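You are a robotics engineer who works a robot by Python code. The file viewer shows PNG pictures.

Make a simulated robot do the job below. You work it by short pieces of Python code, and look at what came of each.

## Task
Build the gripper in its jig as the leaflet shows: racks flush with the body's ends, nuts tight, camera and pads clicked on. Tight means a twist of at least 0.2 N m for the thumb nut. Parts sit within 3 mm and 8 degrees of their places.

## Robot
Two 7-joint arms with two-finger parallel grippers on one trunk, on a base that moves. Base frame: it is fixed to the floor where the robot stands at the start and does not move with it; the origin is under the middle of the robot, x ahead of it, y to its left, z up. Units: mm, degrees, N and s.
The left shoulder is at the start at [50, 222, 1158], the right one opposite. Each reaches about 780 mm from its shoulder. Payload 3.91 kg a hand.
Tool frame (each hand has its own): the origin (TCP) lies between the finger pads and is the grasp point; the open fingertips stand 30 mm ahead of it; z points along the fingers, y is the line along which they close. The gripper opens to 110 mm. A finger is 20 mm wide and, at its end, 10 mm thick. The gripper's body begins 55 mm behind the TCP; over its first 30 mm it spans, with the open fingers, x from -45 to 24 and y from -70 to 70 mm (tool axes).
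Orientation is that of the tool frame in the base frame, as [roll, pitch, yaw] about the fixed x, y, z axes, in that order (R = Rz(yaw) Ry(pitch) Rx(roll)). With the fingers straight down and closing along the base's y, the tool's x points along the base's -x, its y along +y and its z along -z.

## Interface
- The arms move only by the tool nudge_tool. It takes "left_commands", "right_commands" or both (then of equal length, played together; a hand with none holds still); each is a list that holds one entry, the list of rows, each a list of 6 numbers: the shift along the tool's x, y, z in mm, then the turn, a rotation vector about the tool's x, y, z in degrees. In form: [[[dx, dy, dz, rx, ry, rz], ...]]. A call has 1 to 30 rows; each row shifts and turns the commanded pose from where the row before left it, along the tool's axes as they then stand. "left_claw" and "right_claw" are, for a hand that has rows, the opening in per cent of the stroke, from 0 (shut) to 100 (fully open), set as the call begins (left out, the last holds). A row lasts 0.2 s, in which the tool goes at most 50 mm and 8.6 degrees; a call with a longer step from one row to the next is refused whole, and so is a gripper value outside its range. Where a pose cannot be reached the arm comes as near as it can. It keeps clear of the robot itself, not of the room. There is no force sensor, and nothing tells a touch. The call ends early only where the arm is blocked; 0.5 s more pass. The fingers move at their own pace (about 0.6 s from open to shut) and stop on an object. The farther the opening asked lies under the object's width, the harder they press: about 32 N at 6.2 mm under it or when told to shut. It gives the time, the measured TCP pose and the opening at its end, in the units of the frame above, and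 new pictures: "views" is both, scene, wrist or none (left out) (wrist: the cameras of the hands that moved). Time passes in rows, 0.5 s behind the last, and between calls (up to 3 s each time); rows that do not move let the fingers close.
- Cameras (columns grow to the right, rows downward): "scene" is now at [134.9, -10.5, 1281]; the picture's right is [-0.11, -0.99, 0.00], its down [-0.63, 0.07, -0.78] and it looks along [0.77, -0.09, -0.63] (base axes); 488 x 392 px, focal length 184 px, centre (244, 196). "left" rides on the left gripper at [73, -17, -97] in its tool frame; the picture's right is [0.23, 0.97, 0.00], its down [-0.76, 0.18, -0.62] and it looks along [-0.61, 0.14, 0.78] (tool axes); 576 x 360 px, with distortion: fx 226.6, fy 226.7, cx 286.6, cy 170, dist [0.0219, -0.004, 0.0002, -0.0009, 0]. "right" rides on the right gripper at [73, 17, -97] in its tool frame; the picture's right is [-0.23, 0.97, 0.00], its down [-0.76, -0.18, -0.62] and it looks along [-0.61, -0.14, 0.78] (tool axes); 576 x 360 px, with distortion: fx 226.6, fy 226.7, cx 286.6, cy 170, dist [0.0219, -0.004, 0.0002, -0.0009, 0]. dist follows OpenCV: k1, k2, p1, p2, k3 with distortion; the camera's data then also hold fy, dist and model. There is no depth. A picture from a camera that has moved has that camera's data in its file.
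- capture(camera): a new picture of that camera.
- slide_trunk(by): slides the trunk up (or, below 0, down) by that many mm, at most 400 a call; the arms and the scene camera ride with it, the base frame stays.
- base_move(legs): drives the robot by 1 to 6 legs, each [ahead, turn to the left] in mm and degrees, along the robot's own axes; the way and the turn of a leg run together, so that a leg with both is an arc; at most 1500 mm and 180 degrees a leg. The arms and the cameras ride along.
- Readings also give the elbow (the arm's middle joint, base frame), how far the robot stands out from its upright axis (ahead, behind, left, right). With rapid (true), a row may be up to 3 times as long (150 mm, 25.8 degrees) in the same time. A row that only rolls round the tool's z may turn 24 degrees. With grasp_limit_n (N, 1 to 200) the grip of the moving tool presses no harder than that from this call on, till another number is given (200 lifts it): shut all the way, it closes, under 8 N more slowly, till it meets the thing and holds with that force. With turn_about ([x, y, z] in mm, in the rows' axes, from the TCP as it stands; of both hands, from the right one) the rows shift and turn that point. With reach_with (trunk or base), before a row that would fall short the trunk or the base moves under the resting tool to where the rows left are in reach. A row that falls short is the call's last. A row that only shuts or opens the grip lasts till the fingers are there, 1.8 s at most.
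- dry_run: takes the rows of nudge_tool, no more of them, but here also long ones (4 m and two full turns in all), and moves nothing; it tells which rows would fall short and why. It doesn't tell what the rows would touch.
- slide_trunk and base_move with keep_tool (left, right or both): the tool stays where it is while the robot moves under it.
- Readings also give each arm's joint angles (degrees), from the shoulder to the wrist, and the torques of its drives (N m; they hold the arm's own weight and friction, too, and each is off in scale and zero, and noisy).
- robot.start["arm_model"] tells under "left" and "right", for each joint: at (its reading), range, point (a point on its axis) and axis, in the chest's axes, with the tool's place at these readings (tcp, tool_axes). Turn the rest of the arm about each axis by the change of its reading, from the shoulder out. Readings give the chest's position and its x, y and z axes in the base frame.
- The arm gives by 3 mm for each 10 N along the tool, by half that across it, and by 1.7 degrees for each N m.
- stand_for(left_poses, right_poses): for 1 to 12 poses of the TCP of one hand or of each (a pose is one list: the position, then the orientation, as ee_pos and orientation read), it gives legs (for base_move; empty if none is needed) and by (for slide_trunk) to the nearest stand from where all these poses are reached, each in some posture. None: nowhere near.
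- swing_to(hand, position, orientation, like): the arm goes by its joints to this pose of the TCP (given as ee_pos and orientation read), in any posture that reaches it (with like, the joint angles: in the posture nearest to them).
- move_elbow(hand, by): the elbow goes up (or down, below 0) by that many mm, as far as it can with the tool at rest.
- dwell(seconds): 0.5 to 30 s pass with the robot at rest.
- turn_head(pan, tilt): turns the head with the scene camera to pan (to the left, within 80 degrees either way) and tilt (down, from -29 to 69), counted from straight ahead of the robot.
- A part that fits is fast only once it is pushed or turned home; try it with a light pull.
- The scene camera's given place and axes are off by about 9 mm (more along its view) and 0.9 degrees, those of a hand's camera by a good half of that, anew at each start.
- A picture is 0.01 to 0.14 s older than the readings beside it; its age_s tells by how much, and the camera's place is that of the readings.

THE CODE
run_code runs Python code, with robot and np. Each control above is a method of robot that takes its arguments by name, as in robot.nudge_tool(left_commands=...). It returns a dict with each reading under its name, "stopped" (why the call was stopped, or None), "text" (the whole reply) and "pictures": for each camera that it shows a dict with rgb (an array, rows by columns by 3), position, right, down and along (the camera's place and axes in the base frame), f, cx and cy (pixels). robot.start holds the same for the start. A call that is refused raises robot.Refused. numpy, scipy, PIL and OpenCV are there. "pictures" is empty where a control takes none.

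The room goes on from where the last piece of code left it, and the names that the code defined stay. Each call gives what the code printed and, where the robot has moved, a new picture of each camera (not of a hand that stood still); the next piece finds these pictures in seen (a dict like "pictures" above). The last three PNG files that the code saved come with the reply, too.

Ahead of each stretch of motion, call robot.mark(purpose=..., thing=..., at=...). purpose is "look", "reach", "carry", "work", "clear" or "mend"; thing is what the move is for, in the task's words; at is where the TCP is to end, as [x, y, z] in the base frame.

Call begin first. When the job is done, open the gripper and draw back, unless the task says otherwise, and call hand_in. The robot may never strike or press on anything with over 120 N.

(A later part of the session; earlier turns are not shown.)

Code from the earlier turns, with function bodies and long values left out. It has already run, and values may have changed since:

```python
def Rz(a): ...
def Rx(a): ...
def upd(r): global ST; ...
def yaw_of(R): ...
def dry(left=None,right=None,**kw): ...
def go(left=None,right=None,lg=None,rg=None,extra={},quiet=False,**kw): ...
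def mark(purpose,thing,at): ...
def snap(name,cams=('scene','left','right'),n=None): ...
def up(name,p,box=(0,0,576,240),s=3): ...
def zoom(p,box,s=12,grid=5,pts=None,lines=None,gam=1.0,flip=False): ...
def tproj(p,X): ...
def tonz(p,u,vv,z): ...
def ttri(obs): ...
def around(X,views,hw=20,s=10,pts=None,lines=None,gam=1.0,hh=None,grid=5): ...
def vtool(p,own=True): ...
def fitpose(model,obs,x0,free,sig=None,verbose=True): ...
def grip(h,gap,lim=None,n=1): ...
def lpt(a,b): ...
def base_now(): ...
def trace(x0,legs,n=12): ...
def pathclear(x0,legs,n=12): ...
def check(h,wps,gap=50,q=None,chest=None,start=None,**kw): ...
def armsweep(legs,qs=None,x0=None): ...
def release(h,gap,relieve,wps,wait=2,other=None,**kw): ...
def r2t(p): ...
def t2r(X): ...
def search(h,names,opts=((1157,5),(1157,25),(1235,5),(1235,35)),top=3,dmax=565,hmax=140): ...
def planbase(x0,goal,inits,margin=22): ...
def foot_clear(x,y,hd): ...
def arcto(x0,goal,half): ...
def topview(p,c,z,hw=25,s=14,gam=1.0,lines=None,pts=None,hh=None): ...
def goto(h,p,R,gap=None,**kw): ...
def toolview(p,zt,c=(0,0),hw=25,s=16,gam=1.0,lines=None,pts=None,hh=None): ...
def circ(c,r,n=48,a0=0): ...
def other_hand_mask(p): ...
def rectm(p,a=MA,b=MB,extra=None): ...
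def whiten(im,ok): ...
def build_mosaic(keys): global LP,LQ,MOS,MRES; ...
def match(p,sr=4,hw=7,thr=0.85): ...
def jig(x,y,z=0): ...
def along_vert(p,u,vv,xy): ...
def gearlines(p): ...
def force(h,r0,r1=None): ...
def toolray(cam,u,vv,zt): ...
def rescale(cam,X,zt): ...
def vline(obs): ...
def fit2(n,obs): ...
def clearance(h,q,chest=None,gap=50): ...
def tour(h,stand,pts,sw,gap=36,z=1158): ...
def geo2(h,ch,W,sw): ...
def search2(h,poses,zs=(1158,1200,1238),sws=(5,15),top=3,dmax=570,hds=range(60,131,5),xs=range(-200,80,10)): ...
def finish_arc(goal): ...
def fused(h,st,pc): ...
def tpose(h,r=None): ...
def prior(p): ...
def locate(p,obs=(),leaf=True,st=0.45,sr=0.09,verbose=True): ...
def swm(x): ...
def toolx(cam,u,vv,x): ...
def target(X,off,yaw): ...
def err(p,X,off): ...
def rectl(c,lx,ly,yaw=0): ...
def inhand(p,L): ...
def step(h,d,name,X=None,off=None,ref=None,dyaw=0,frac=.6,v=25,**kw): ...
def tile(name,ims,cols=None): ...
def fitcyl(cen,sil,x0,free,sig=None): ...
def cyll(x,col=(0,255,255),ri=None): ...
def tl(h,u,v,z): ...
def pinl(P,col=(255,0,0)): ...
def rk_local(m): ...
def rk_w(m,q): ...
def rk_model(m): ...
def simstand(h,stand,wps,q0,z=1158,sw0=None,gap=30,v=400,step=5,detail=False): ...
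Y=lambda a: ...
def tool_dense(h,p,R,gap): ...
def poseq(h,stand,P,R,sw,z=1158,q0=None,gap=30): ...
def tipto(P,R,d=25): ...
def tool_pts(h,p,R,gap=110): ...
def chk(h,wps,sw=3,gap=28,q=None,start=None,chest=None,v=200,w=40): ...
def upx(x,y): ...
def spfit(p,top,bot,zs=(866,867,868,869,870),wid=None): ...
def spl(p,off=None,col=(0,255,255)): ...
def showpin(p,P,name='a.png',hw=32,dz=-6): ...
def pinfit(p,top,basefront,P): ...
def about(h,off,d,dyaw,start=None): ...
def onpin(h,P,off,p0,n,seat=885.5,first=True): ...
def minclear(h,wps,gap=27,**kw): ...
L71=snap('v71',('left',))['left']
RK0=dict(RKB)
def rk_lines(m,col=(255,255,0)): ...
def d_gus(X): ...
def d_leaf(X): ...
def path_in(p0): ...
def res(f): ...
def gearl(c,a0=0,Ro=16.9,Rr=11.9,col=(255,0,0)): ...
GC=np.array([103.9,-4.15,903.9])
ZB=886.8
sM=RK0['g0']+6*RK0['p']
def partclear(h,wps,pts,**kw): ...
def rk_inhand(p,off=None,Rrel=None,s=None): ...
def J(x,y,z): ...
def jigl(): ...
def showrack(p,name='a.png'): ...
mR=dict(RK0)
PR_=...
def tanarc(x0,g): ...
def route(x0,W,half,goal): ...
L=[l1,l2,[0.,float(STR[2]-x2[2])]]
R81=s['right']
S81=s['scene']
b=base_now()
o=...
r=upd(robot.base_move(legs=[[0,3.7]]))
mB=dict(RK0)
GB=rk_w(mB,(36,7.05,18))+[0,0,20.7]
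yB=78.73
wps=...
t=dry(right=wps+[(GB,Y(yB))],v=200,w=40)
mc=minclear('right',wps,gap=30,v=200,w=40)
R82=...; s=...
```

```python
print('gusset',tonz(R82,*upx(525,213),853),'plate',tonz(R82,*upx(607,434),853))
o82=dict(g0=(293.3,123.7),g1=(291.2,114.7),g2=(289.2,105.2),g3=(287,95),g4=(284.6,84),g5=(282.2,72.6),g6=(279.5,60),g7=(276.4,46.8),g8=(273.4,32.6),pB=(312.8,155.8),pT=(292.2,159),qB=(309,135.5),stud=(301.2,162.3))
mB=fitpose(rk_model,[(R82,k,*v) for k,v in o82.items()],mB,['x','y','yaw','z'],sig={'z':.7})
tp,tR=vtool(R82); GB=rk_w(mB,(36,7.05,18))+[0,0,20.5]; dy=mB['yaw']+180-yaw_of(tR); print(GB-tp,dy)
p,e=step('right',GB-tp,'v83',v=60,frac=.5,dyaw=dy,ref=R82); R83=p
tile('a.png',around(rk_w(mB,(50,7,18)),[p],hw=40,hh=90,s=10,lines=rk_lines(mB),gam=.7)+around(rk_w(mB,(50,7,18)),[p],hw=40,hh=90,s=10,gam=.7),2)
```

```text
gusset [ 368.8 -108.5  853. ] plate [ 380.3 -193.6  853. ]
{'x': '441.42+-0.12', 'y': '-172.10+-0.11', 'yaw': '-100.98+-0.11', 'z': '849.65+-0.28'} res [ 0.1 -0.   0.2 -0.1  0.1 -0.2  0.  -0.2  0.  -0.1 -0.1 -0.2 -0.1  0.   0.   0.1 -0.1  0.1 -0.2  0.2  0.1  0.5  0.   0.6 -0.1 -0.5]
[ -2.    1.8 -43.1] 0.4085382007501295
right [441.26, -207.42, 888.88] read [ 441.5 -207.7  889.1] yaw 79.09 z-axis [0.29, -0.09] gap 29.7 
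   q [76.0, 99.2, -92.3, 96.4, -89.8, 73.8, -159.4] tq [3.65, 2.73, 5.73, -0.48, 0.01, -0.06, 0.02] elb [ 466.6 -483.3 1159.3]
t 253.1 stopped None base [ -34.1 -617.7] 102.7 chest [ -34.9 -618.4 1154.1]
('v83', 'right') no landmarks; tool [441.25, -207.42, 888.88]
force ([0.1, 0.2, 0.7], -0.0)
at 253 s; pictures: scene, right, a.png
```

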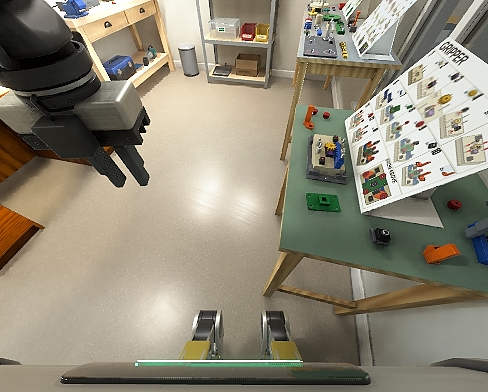

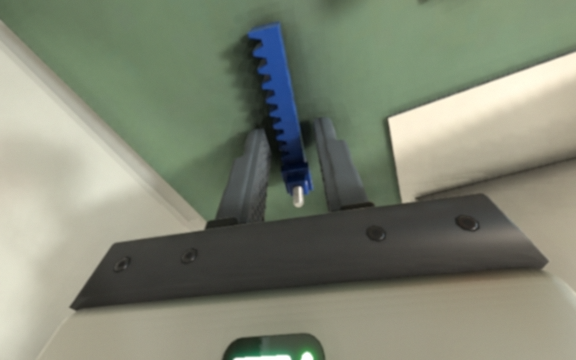

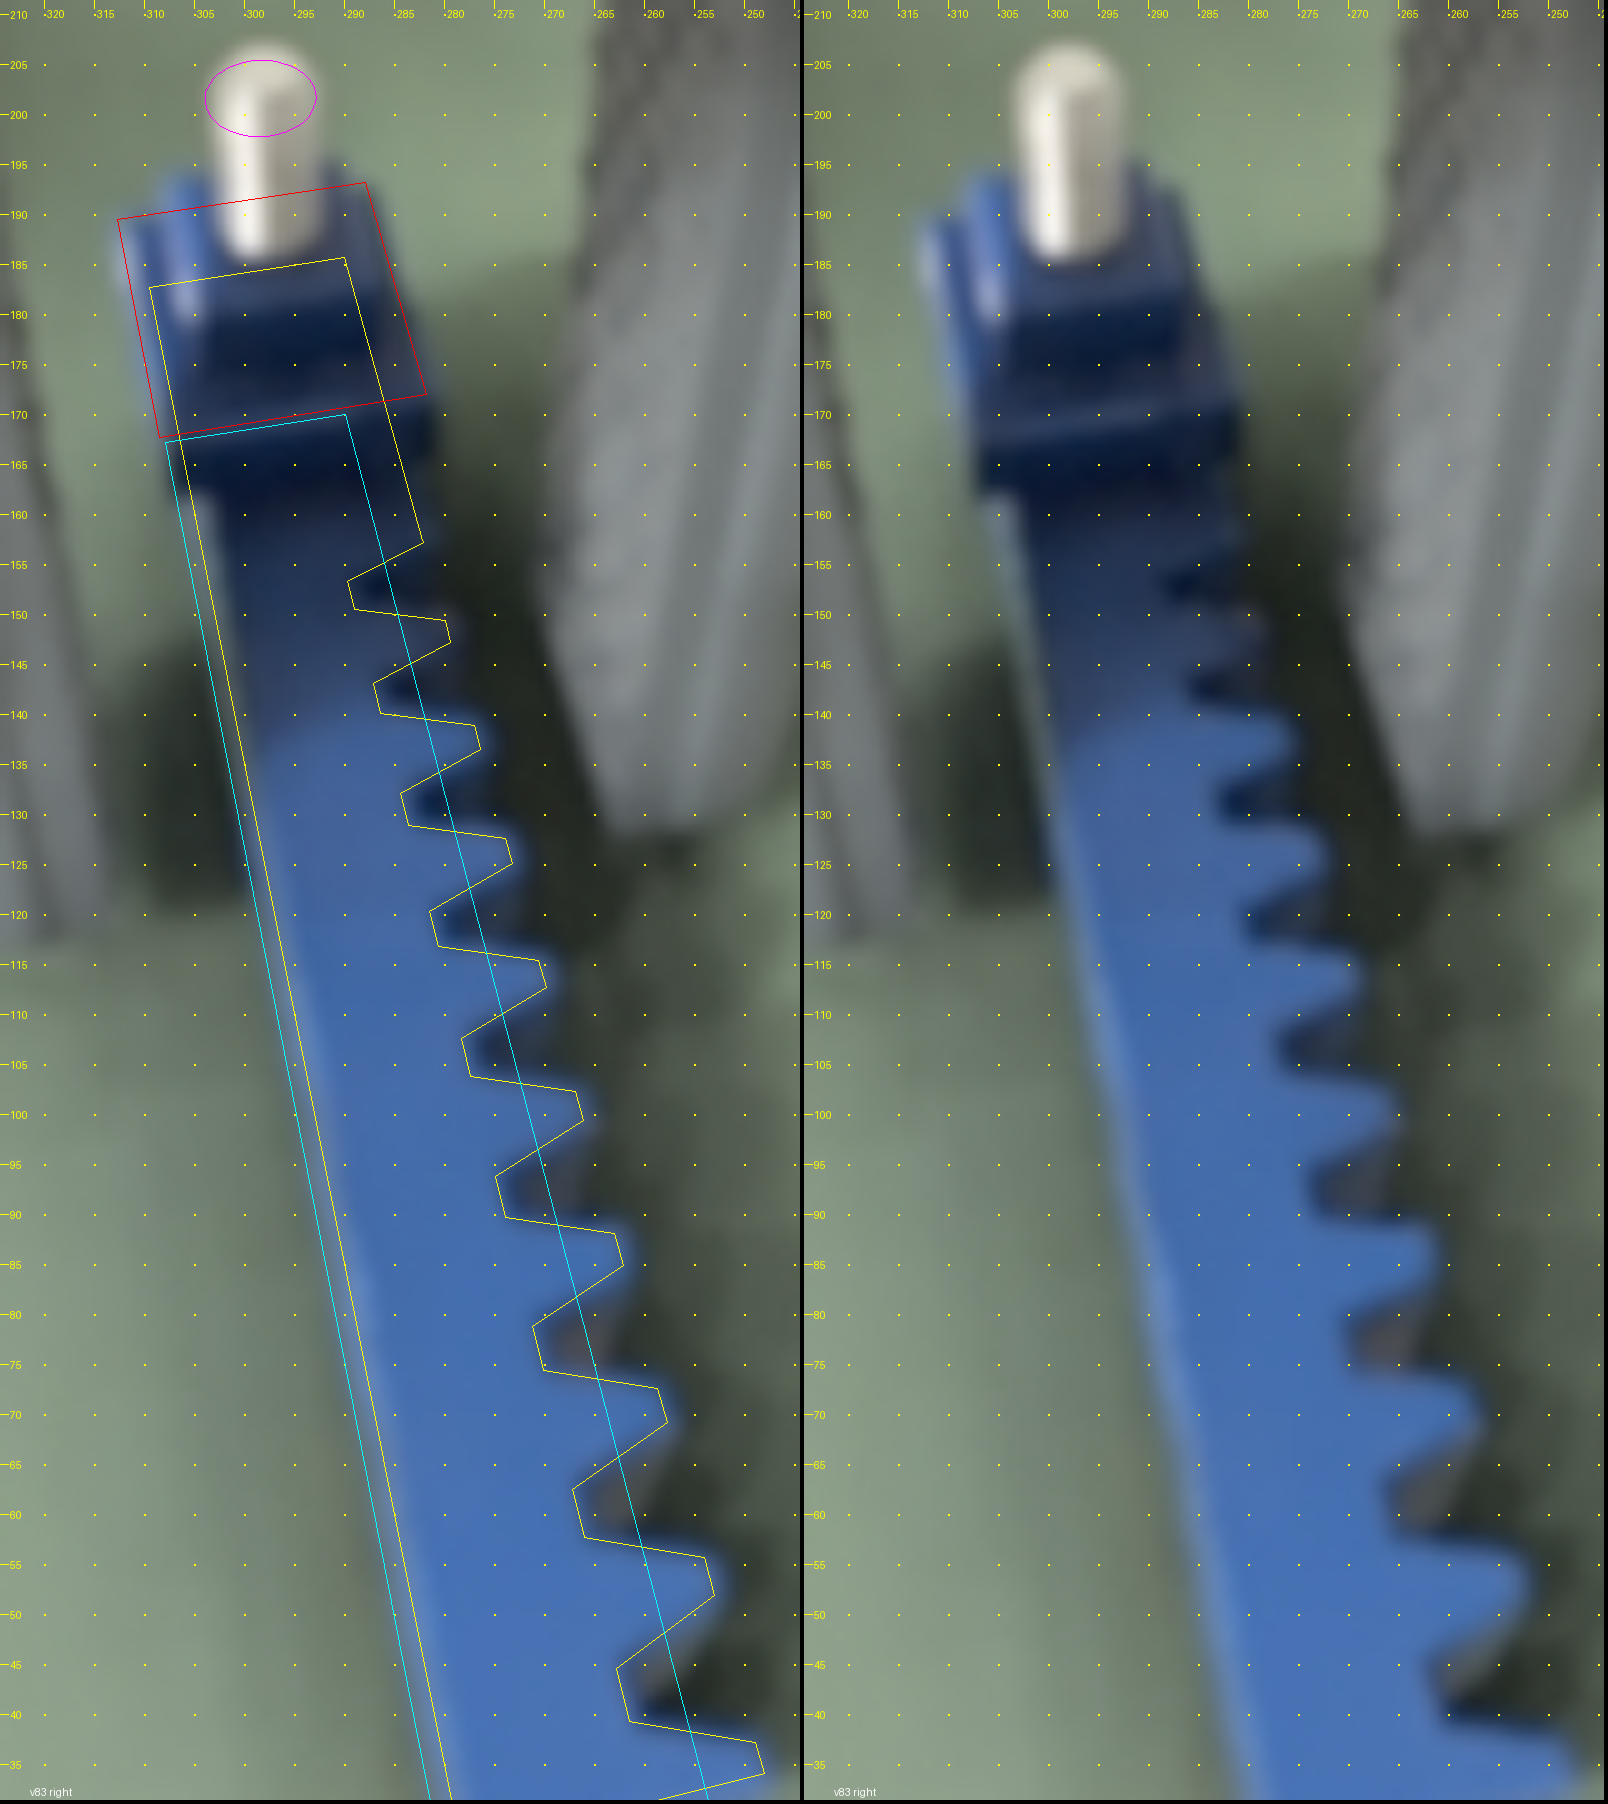

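```python
grip('right',0)
R84=snap('v84',('right',))['right']; locate(R84); print(force('right',R83['st']))
tile('a.png',[zoom(R84,(240,15,320,212),s=9.5 if False else 9,lines=[(tproj(R84,l),c) for l,c in rk_lines(mB)],gam=.7,flip=True),zoom(R84,(240,15,320,212),s=9,gam=.7,flip=True)],2)
```

```text
right [441.33, -207.58, 888.7] read [ 441.6 -207.7  889.1] yaw 79.08 z-axis [0.29, -0.09] gap 13.3 
   q [75.9, 99.2, -92.3, 96.4, -89.8, 73.8, -159.4] tq [3.85, 2.78, 5.81, -0.39, -0.03, 0.02, -0.02] elb [ 466.6 -483.3 1159.3]
t 253.7 stopped None base [ -34.1 -617.7] 102.7 chest [ -34.9 -618.4 1154.1]
('v84', 'right') no landmarks; tool [441.33, -207.57, 888.7]
([-0.1, 0.4, -0.7], -0.04)
at 254 s; pictures: scene, right, a.png
```

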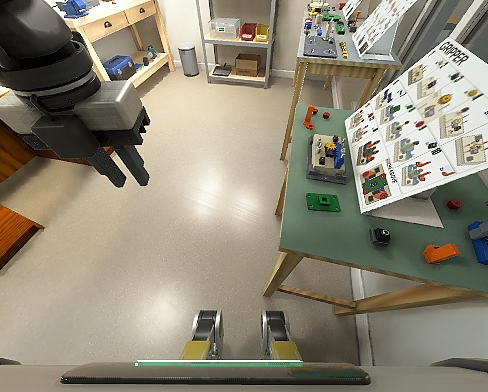

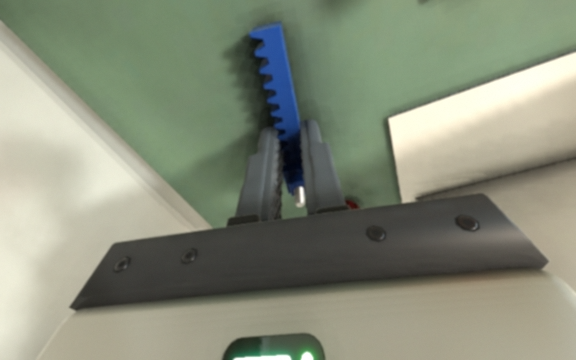

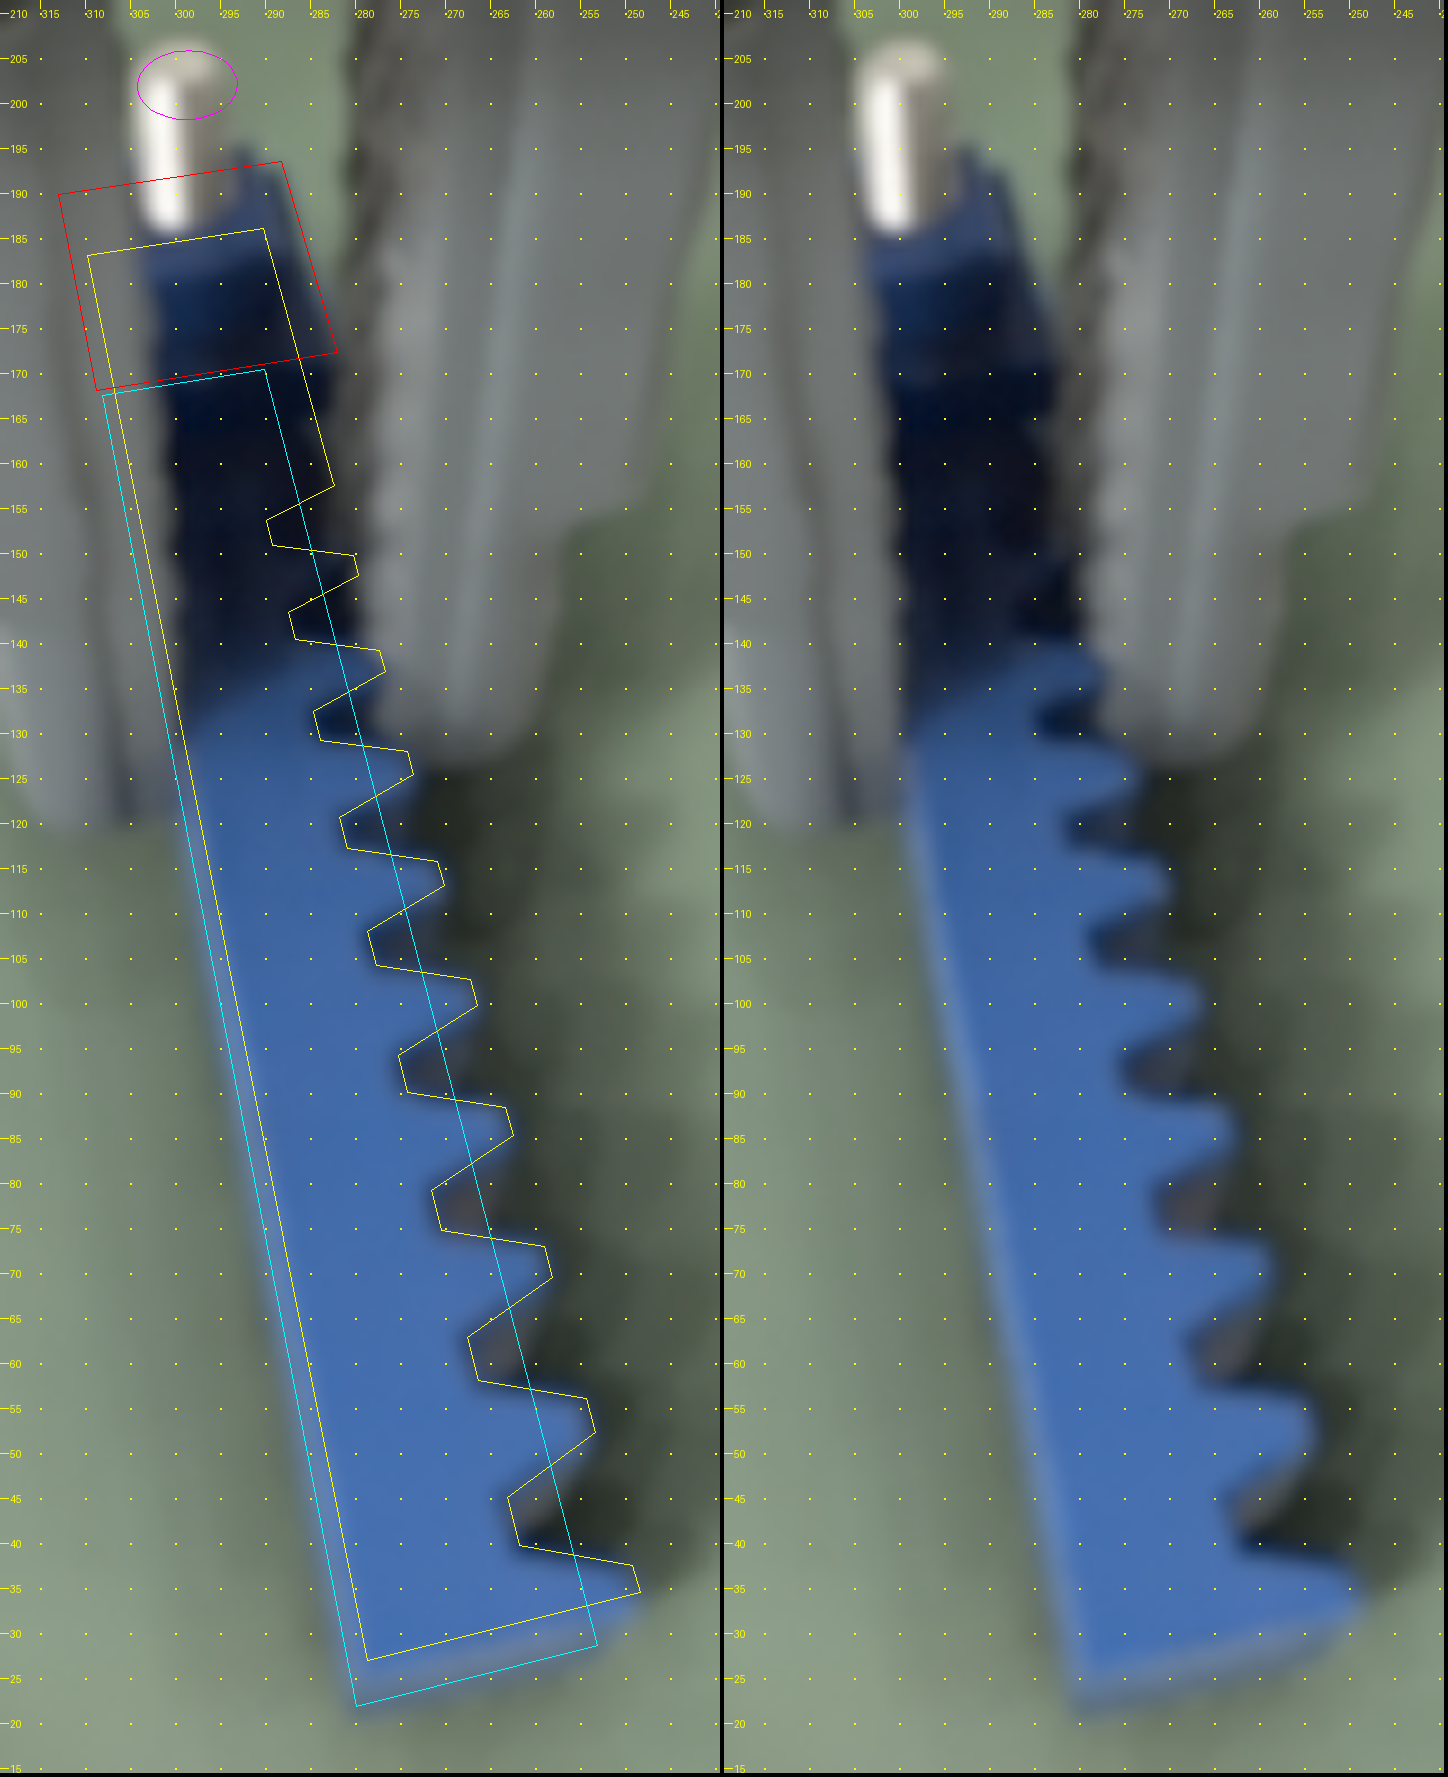

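```python
o84=dict(g2=(284.9,131),g3=(281.9,119),g4=(278.8,106.2),g5=(275.3,92.2),g6=(271.7,77),g7=(267.6,60.3),g8=(263.2,42.3),eB=(279.7,26.4),eT=(249,33.7),eB0=(280.7,21),stud=(299.3,203),pT=(289,193))
mB=fitpose(rk_model,[(R84,k,*v) for k,v in o84.items()],mB,['x','y','yaw','z'],sig={'z':1})
tp,tR=vtool(R84); offRB=tR.T@(rk_w(mB,(sM,0,0))-tp); RrelB=tR.T@Rz(mB['yaw']); print(offRB,mB['yaw']+180-yaw_of(tR))
XRB=np.array([GC[0]-26.4,GC[1],ZB]); Rg=Rz(-90.15)@RrelB.T; Tg=XRB-Rg@offRB; print(Tg,yaw_of(Rg))
p0,R0=tpose('right'); rkptsB=[[x,y,z] for x in(-37,-15,0,30,61) for y in(-8,8) for z in(-4,22,31,40)]
wps=[(p0+[0,-2,45],R0,100),([430,-262,985],R0),([330,-292,1003],R0),([215,-280,1005],Y(82)),([125,-170,1000],Y(86)),(Tg+[4,-25,56],Rg),(Tg+[3,0,44],Rg),(Tg+[3,0,26],Rg,80)]
check('right',wps+[(Tg,Rg)],gap=14,v=200,w=40); t=dry(right=wps+[(Tg,Rg)],v=200,w=40); mc=minclear('right',wps,gap=14,v=200,w=40); pc=partclear('right',wps,rkptsB,v=200,w=40); print(mc,pc)
if 'every row' in t and mc[0]>14 and pc[0]>14:
    mark('carry','rack',Tg)
    go(right=wps,v=200,w=40)
    s=snap('v85',('right','scene')); R85=s['right']; locate(R85); e=err(R85,XRB,offRB); up('b.png',R85)
    def showrackB(p,name='a.png'):
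        tile(name,[zoom(p,(190,15,345,205),s=9,lines=[(tproj(p,l),c) for l,c in jigl()+rk_inhand(p,offRB,RrelB)+rk_lines(mR)[:1]],gam=.85,flip=True)],1)
    showrackB(R85)
```

```text
{'x': '440.94+-0.12', 'y': '-172.18+-0.06', 'yaw': '-101.00+-0.09', 'z': '850.30+-0.19'} res [ 0.  -0.   0.1 -0.   0.1 -0.2  0.1 -0.2  0.  -0.2  0.  -0.1 -0.  -0.3 -0.2  0.   0.   0.3 -0.1  0.4  0.1 -0.5 -0.3  0.9]
[41.2  7.4 38.4] -0.03143526275289332
[ 84.7  37.1 925.2] 89.88143526275289
right ik err 0.1 0.0 clear arm/tool/wall [11.7 20.2 50.8] joint margins [83. 35. 55.  7. 65. 16. 13.] end q [  83.   22.  -81.   38.  -99.   89. -152.] elbow [ 201.  -226.4 1123.9]
rows 23 every row is in reach
[  20.2  398.4 -271.4  990.6] [  42.1  199.2 -259.3 1004. ]
right [88.55, 36.8, 952.61] read [ 88.7  36.6 953. ] yaw 89.86 z-axis [-0.03, -0.23] gap 13.3 
   q [86.3, 23.4, -83.0, 39.5, -96.3, 91.0, -151.5] tq [16.65, 0.2, 3.83, 0.76, -0.03, -0.12, 0.02] elb [ 205.6 -225.1 1137.9]
t 258.4 stopped None base [ -34.1 -617.7] 102.7 chest [ -34.7 -619.4 1155.9]
('v85', 'right') n 72 corr [-0.6 -0.3  0.4] rms 0.14 pts [] tool [87.92, 36.58, 953.02]
part at [80.43, -4.76, 914.76] yaw 89.87 error [-2.93, 0.61, -27.96]
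at 258 s; pictures: scene, right, b.png, a.png
```

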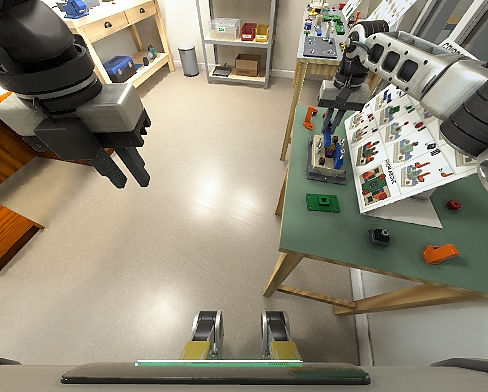

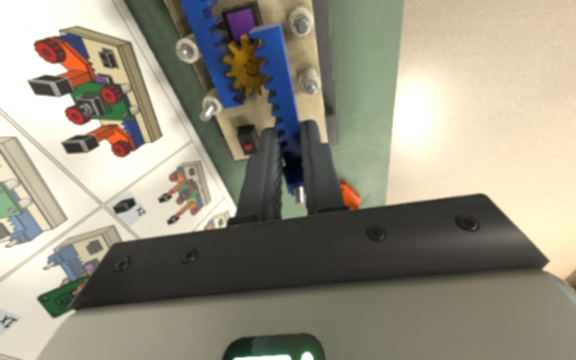

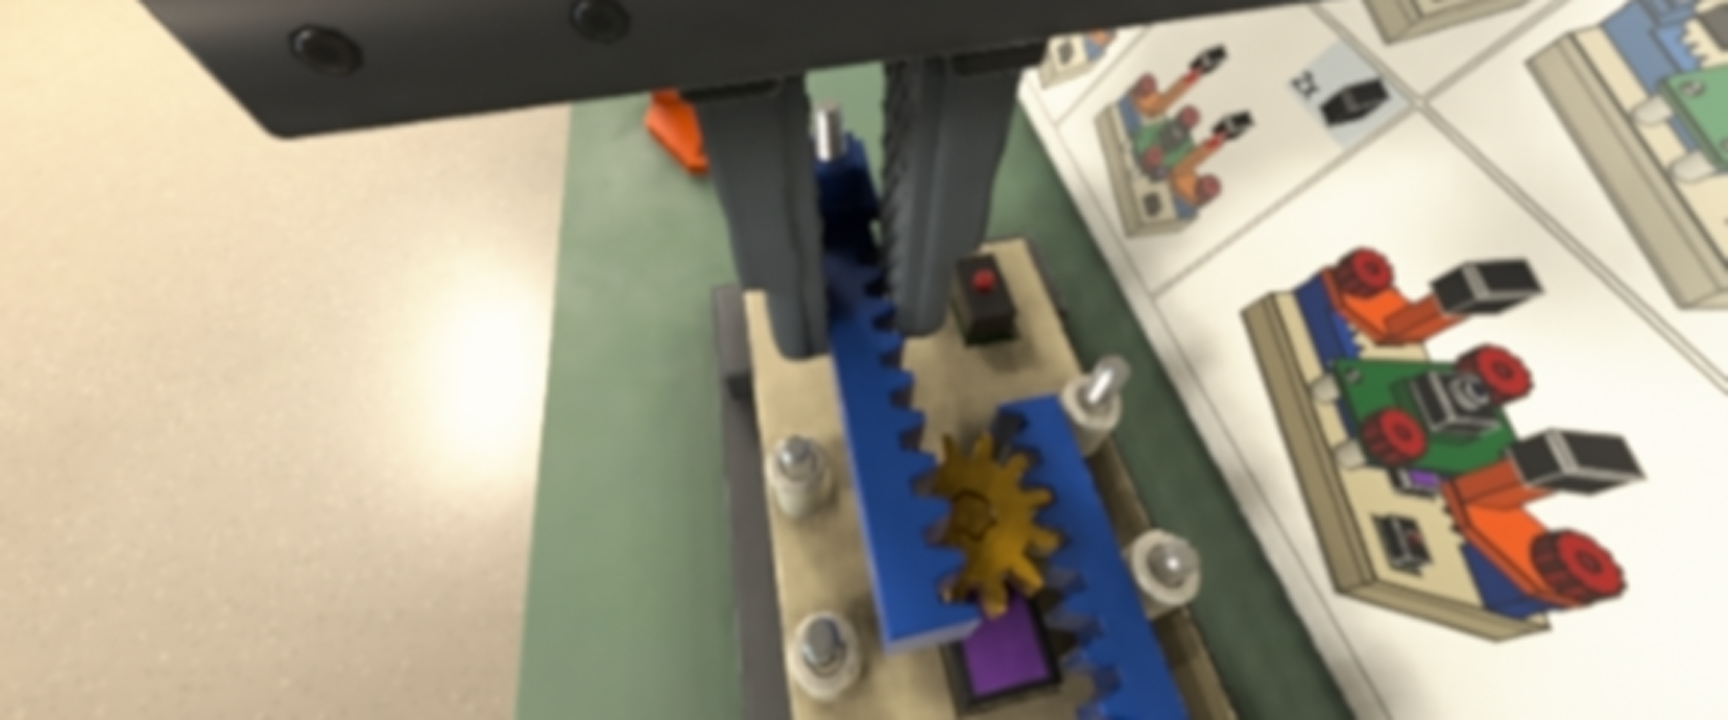

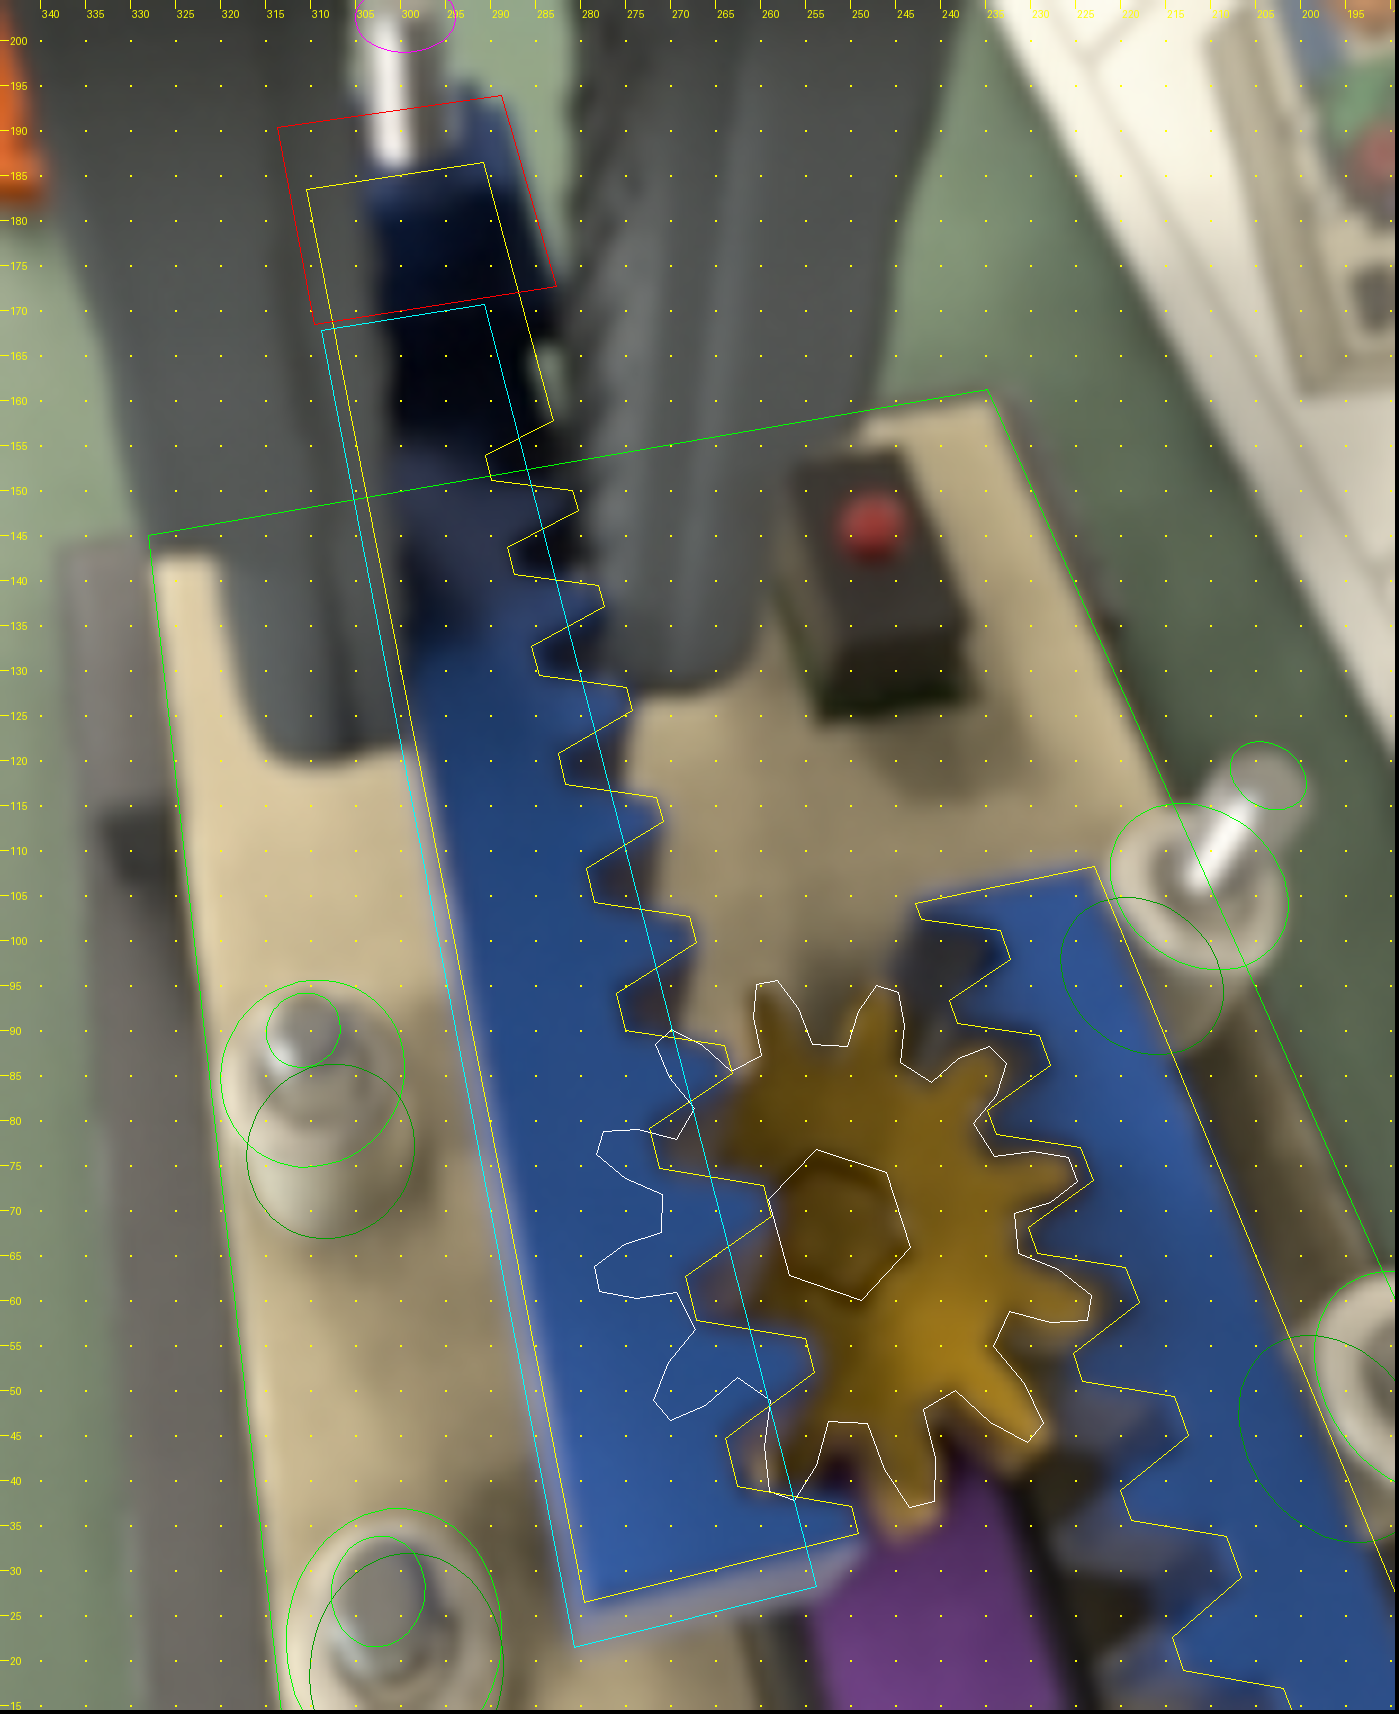

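```python
XRB=np.array([77.55,-4.45,ZB]); e=err(R85,XRB,offRB)
p,e=step('right',e+[0,0,19.6],'v86',XRB,offRB,ref=R85,v=25,frac=.5); R86=p; showrackB(p)
```

```text
part at [80.43, -4.76, 914.76] yaw 89.87 error [-2.88, 0.31, -27.96]
right [85.07, 35.9, 944.34] read [ 84.5  35.  944.5] yaw 89.95 z-axis [-0.02, -0.11] gap 13.3 
   q [85.6, 23.1, -83.2, 39.6, -96.4, 90.2, -151.1] tq [16.28, 0.85, 3.94, 0.21, -0.04, -0.1, -0.04] elb [ 207.7 -226.8 1136. ]
t 259.4 stopped None base [ -34.1 -617.7] 102.7 chest [ -34.8 -619.4 1155.9]
('v86', 'right') n 71 corr [-0.6 -0.1  0.6] rms 0.14 pts [] tool [84.44, 35.76, 944.9]
part at [76.99, -5.55, 906.59] yaw 89.91 error [0.56, 1.1, -19.79]
force ([-0.4, -0.1, 0.3], -0.05)
at 259 s; pictures: scene, right, a.png
```

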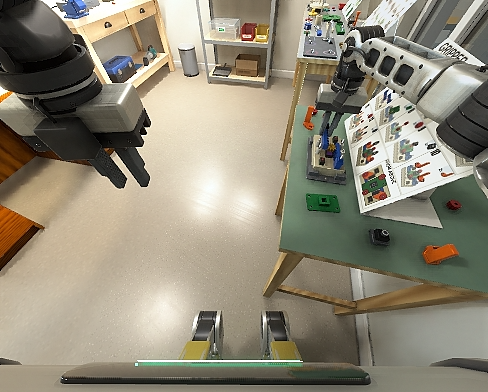

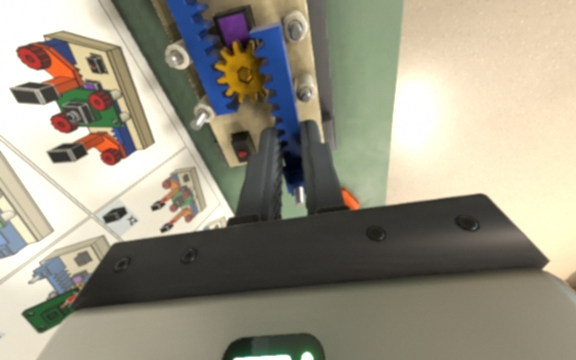

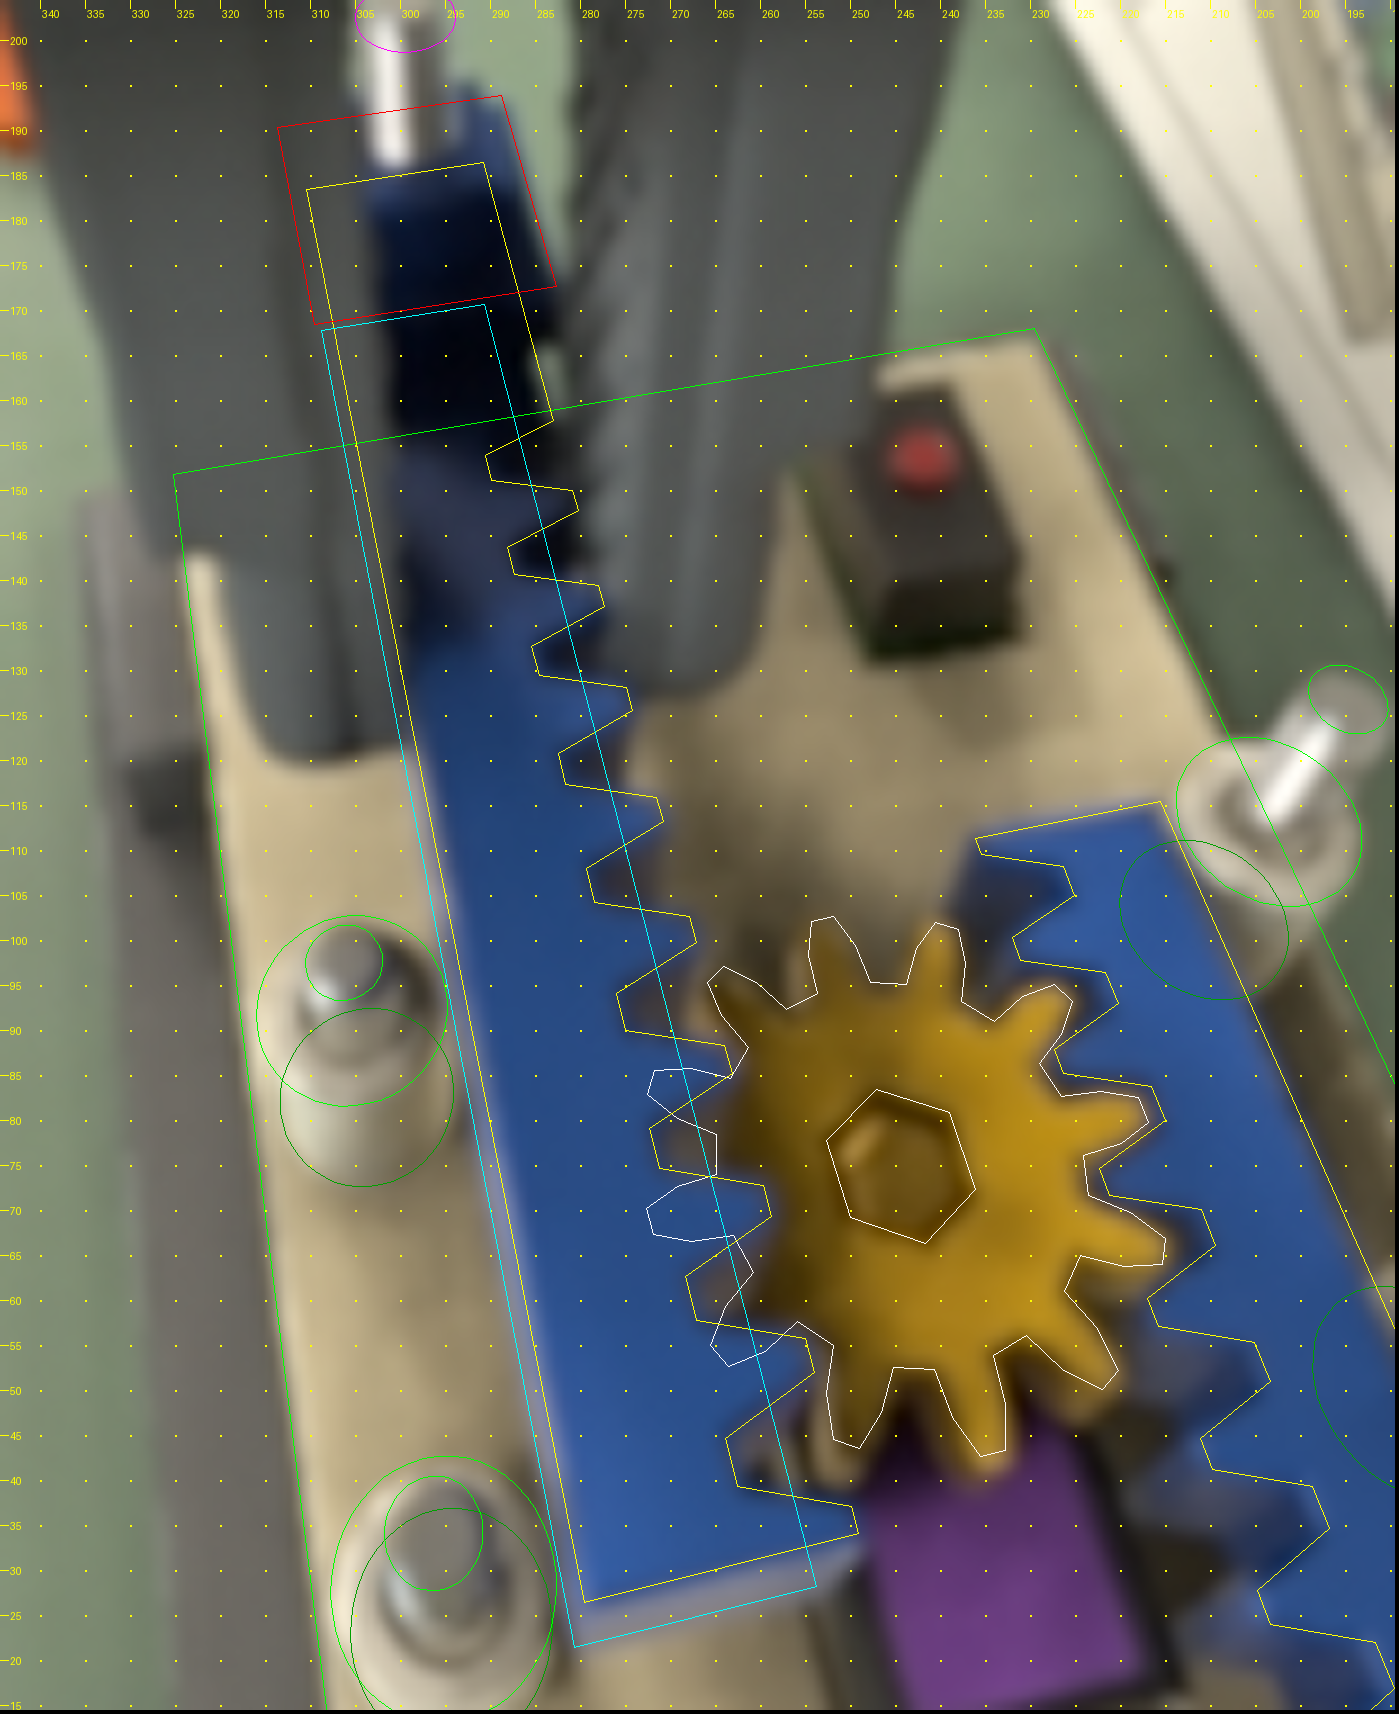

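```python
XRB=np.array([77.6,-4.35,ZB]); e=err(R86,XRB,offRB)
p,e=step('right',[e[0],e[1],-4.2],'v87',XRB,offRB,ref=R86,v=10,frac=.15); R87=p
tile('a.png',[zoom(p,(200,15,325,135),s=11,lines=[(tproj(p,l),c) for l,c in jigl()+rk_inhand(p,offRB,RrelB)],gam=.85,flip=True)],1)
```

```text
part at [76.99, -5.55, 906.59] yaw 89.91 error [0.61, 1.2, -19.79]
right [86.24, 37.3, 940.67] read [ 86.8  36.2 940.8] yaw 89.85 z-axis [-0.06, -0.2] gap 13.3 
   q [85.3, 22.7, -83.2, 38.6, -96.5, 89.8, -151.7] tq [16.65, 0.67, 3.96, 0.67, 0.04, -0.09, -0.03] elb [ 205.3 -223.8 1135.3]
t 260.6 stopped None base [ -34.1 -617.7] 102.7 chest [ -34.7 -619.5 1155.9]
('v87', 'right') n 66 corr [-0.7 -0.1  0.5] rms 0.13 pts [] tool [85.51, 37.19, 941.21]
part at [78.03, -4.11, 902.91] yaw 89.87 error [-0.43, -0.24, -16.11]
force ([0.4, 0.3, -0.6], 0.01)
at 261 s; pictures: scene, right, a.png
```

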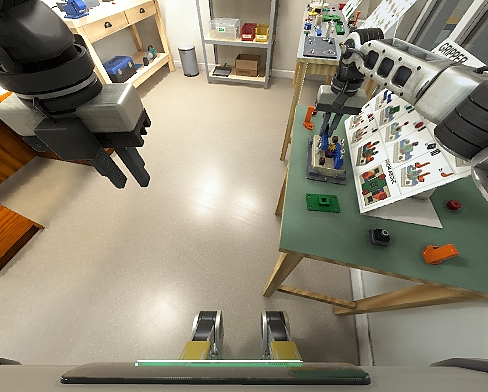

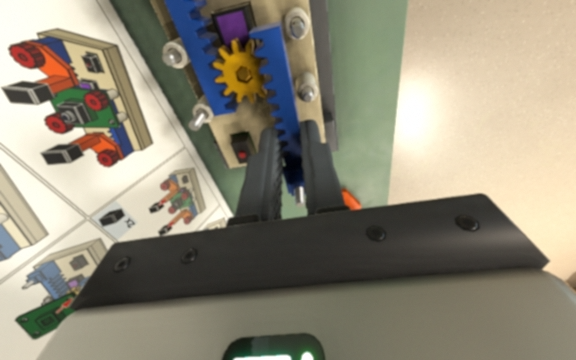

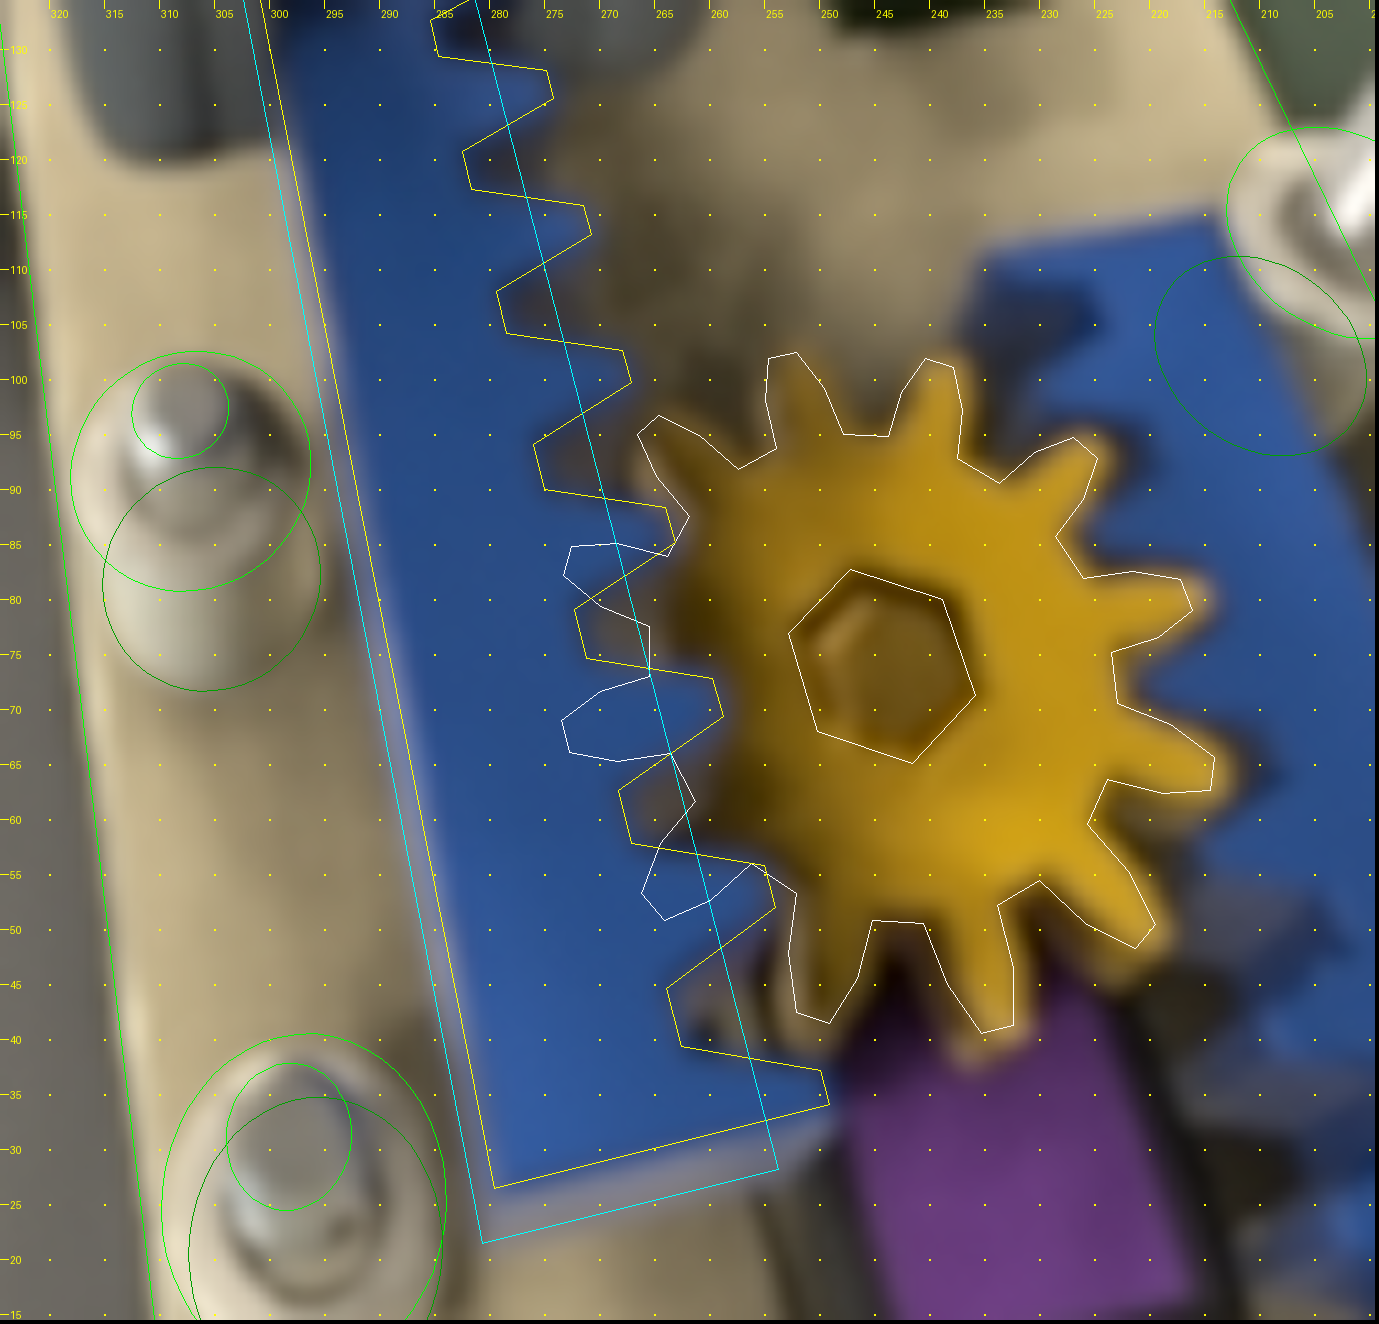

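```python
p,e=step('right',[-0.25,-0.15,-3.5],'v88',XRB,offRB,ref=R86,v=15,frac=.3); f=force('right',R86['st'])
if f[0][2]<3 and e[2]>-13.6:
    p,e=step('right',[e[0]*.7,e[1]*.7,e[2]-.4],'v89',XRB,offRB,ref=R86,v=25,frac=.3)
R89=p; showrackB(p)
```

```text
right [86.25, 37.58, 937.63] read [ 86.   36.5 937.8] yaw 89.92 z-axis [-0.02, -0.27] gap 13.3 
   q [85.0, 22.7, -83.3, 38.4, -96.5, 89.4, -151.8] tq [16.74, -0.15, 3.8, 0.4, -0.04, -0.03, -0.01] elb [ 204.  -227.4 1131.3]
t 261.4 stopped None base [ -34.1 -617.7] 102.7 chest [ -34.7 -619.4 1155.9]
('v88', 'right') n 63 corr [-0.5 -0.2  0.4] rms 0.20 pts [] tool [85.71, 37.38, 938.05]
part at [78.19, -3.97, 899.8] yaw 89.84 error [-0.59, -0.38, -13.0]
force ([0.1, 0.4, -0.6], 0.02)
right [85.0, 37.85, 924.98] read [ 85.4  37.8 925.2] yaw 89.88 z-axis [0.0, -0.12] gap 13.3 
   q [83.8, 22.0, -83.5, 37.4, -96.8, 88.0, -152.2] tq [15.26, 0.49, 3.48, 0.72, -0.04, -0.19, 0.05] elb [ 201.6 -227.9 1127.3]
t 262.6 stopped None base [ -34.1 -617.7] 102.7 chest [ -34.9 -619.7 1156. ]
('v89', 'right') n 49 corr [-0.8 -0.1  0.3] rms 0.18 pts [] tool [84.25, 37.8, 925.34]
part at [76.76, -3.44, 886.97] yaw 89.83 error [0.84, -0.91, -0.17]
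force ([0.5, -0.3, 2.2], 0.08)
at 263 s; pictures: scene, right, a.png
```

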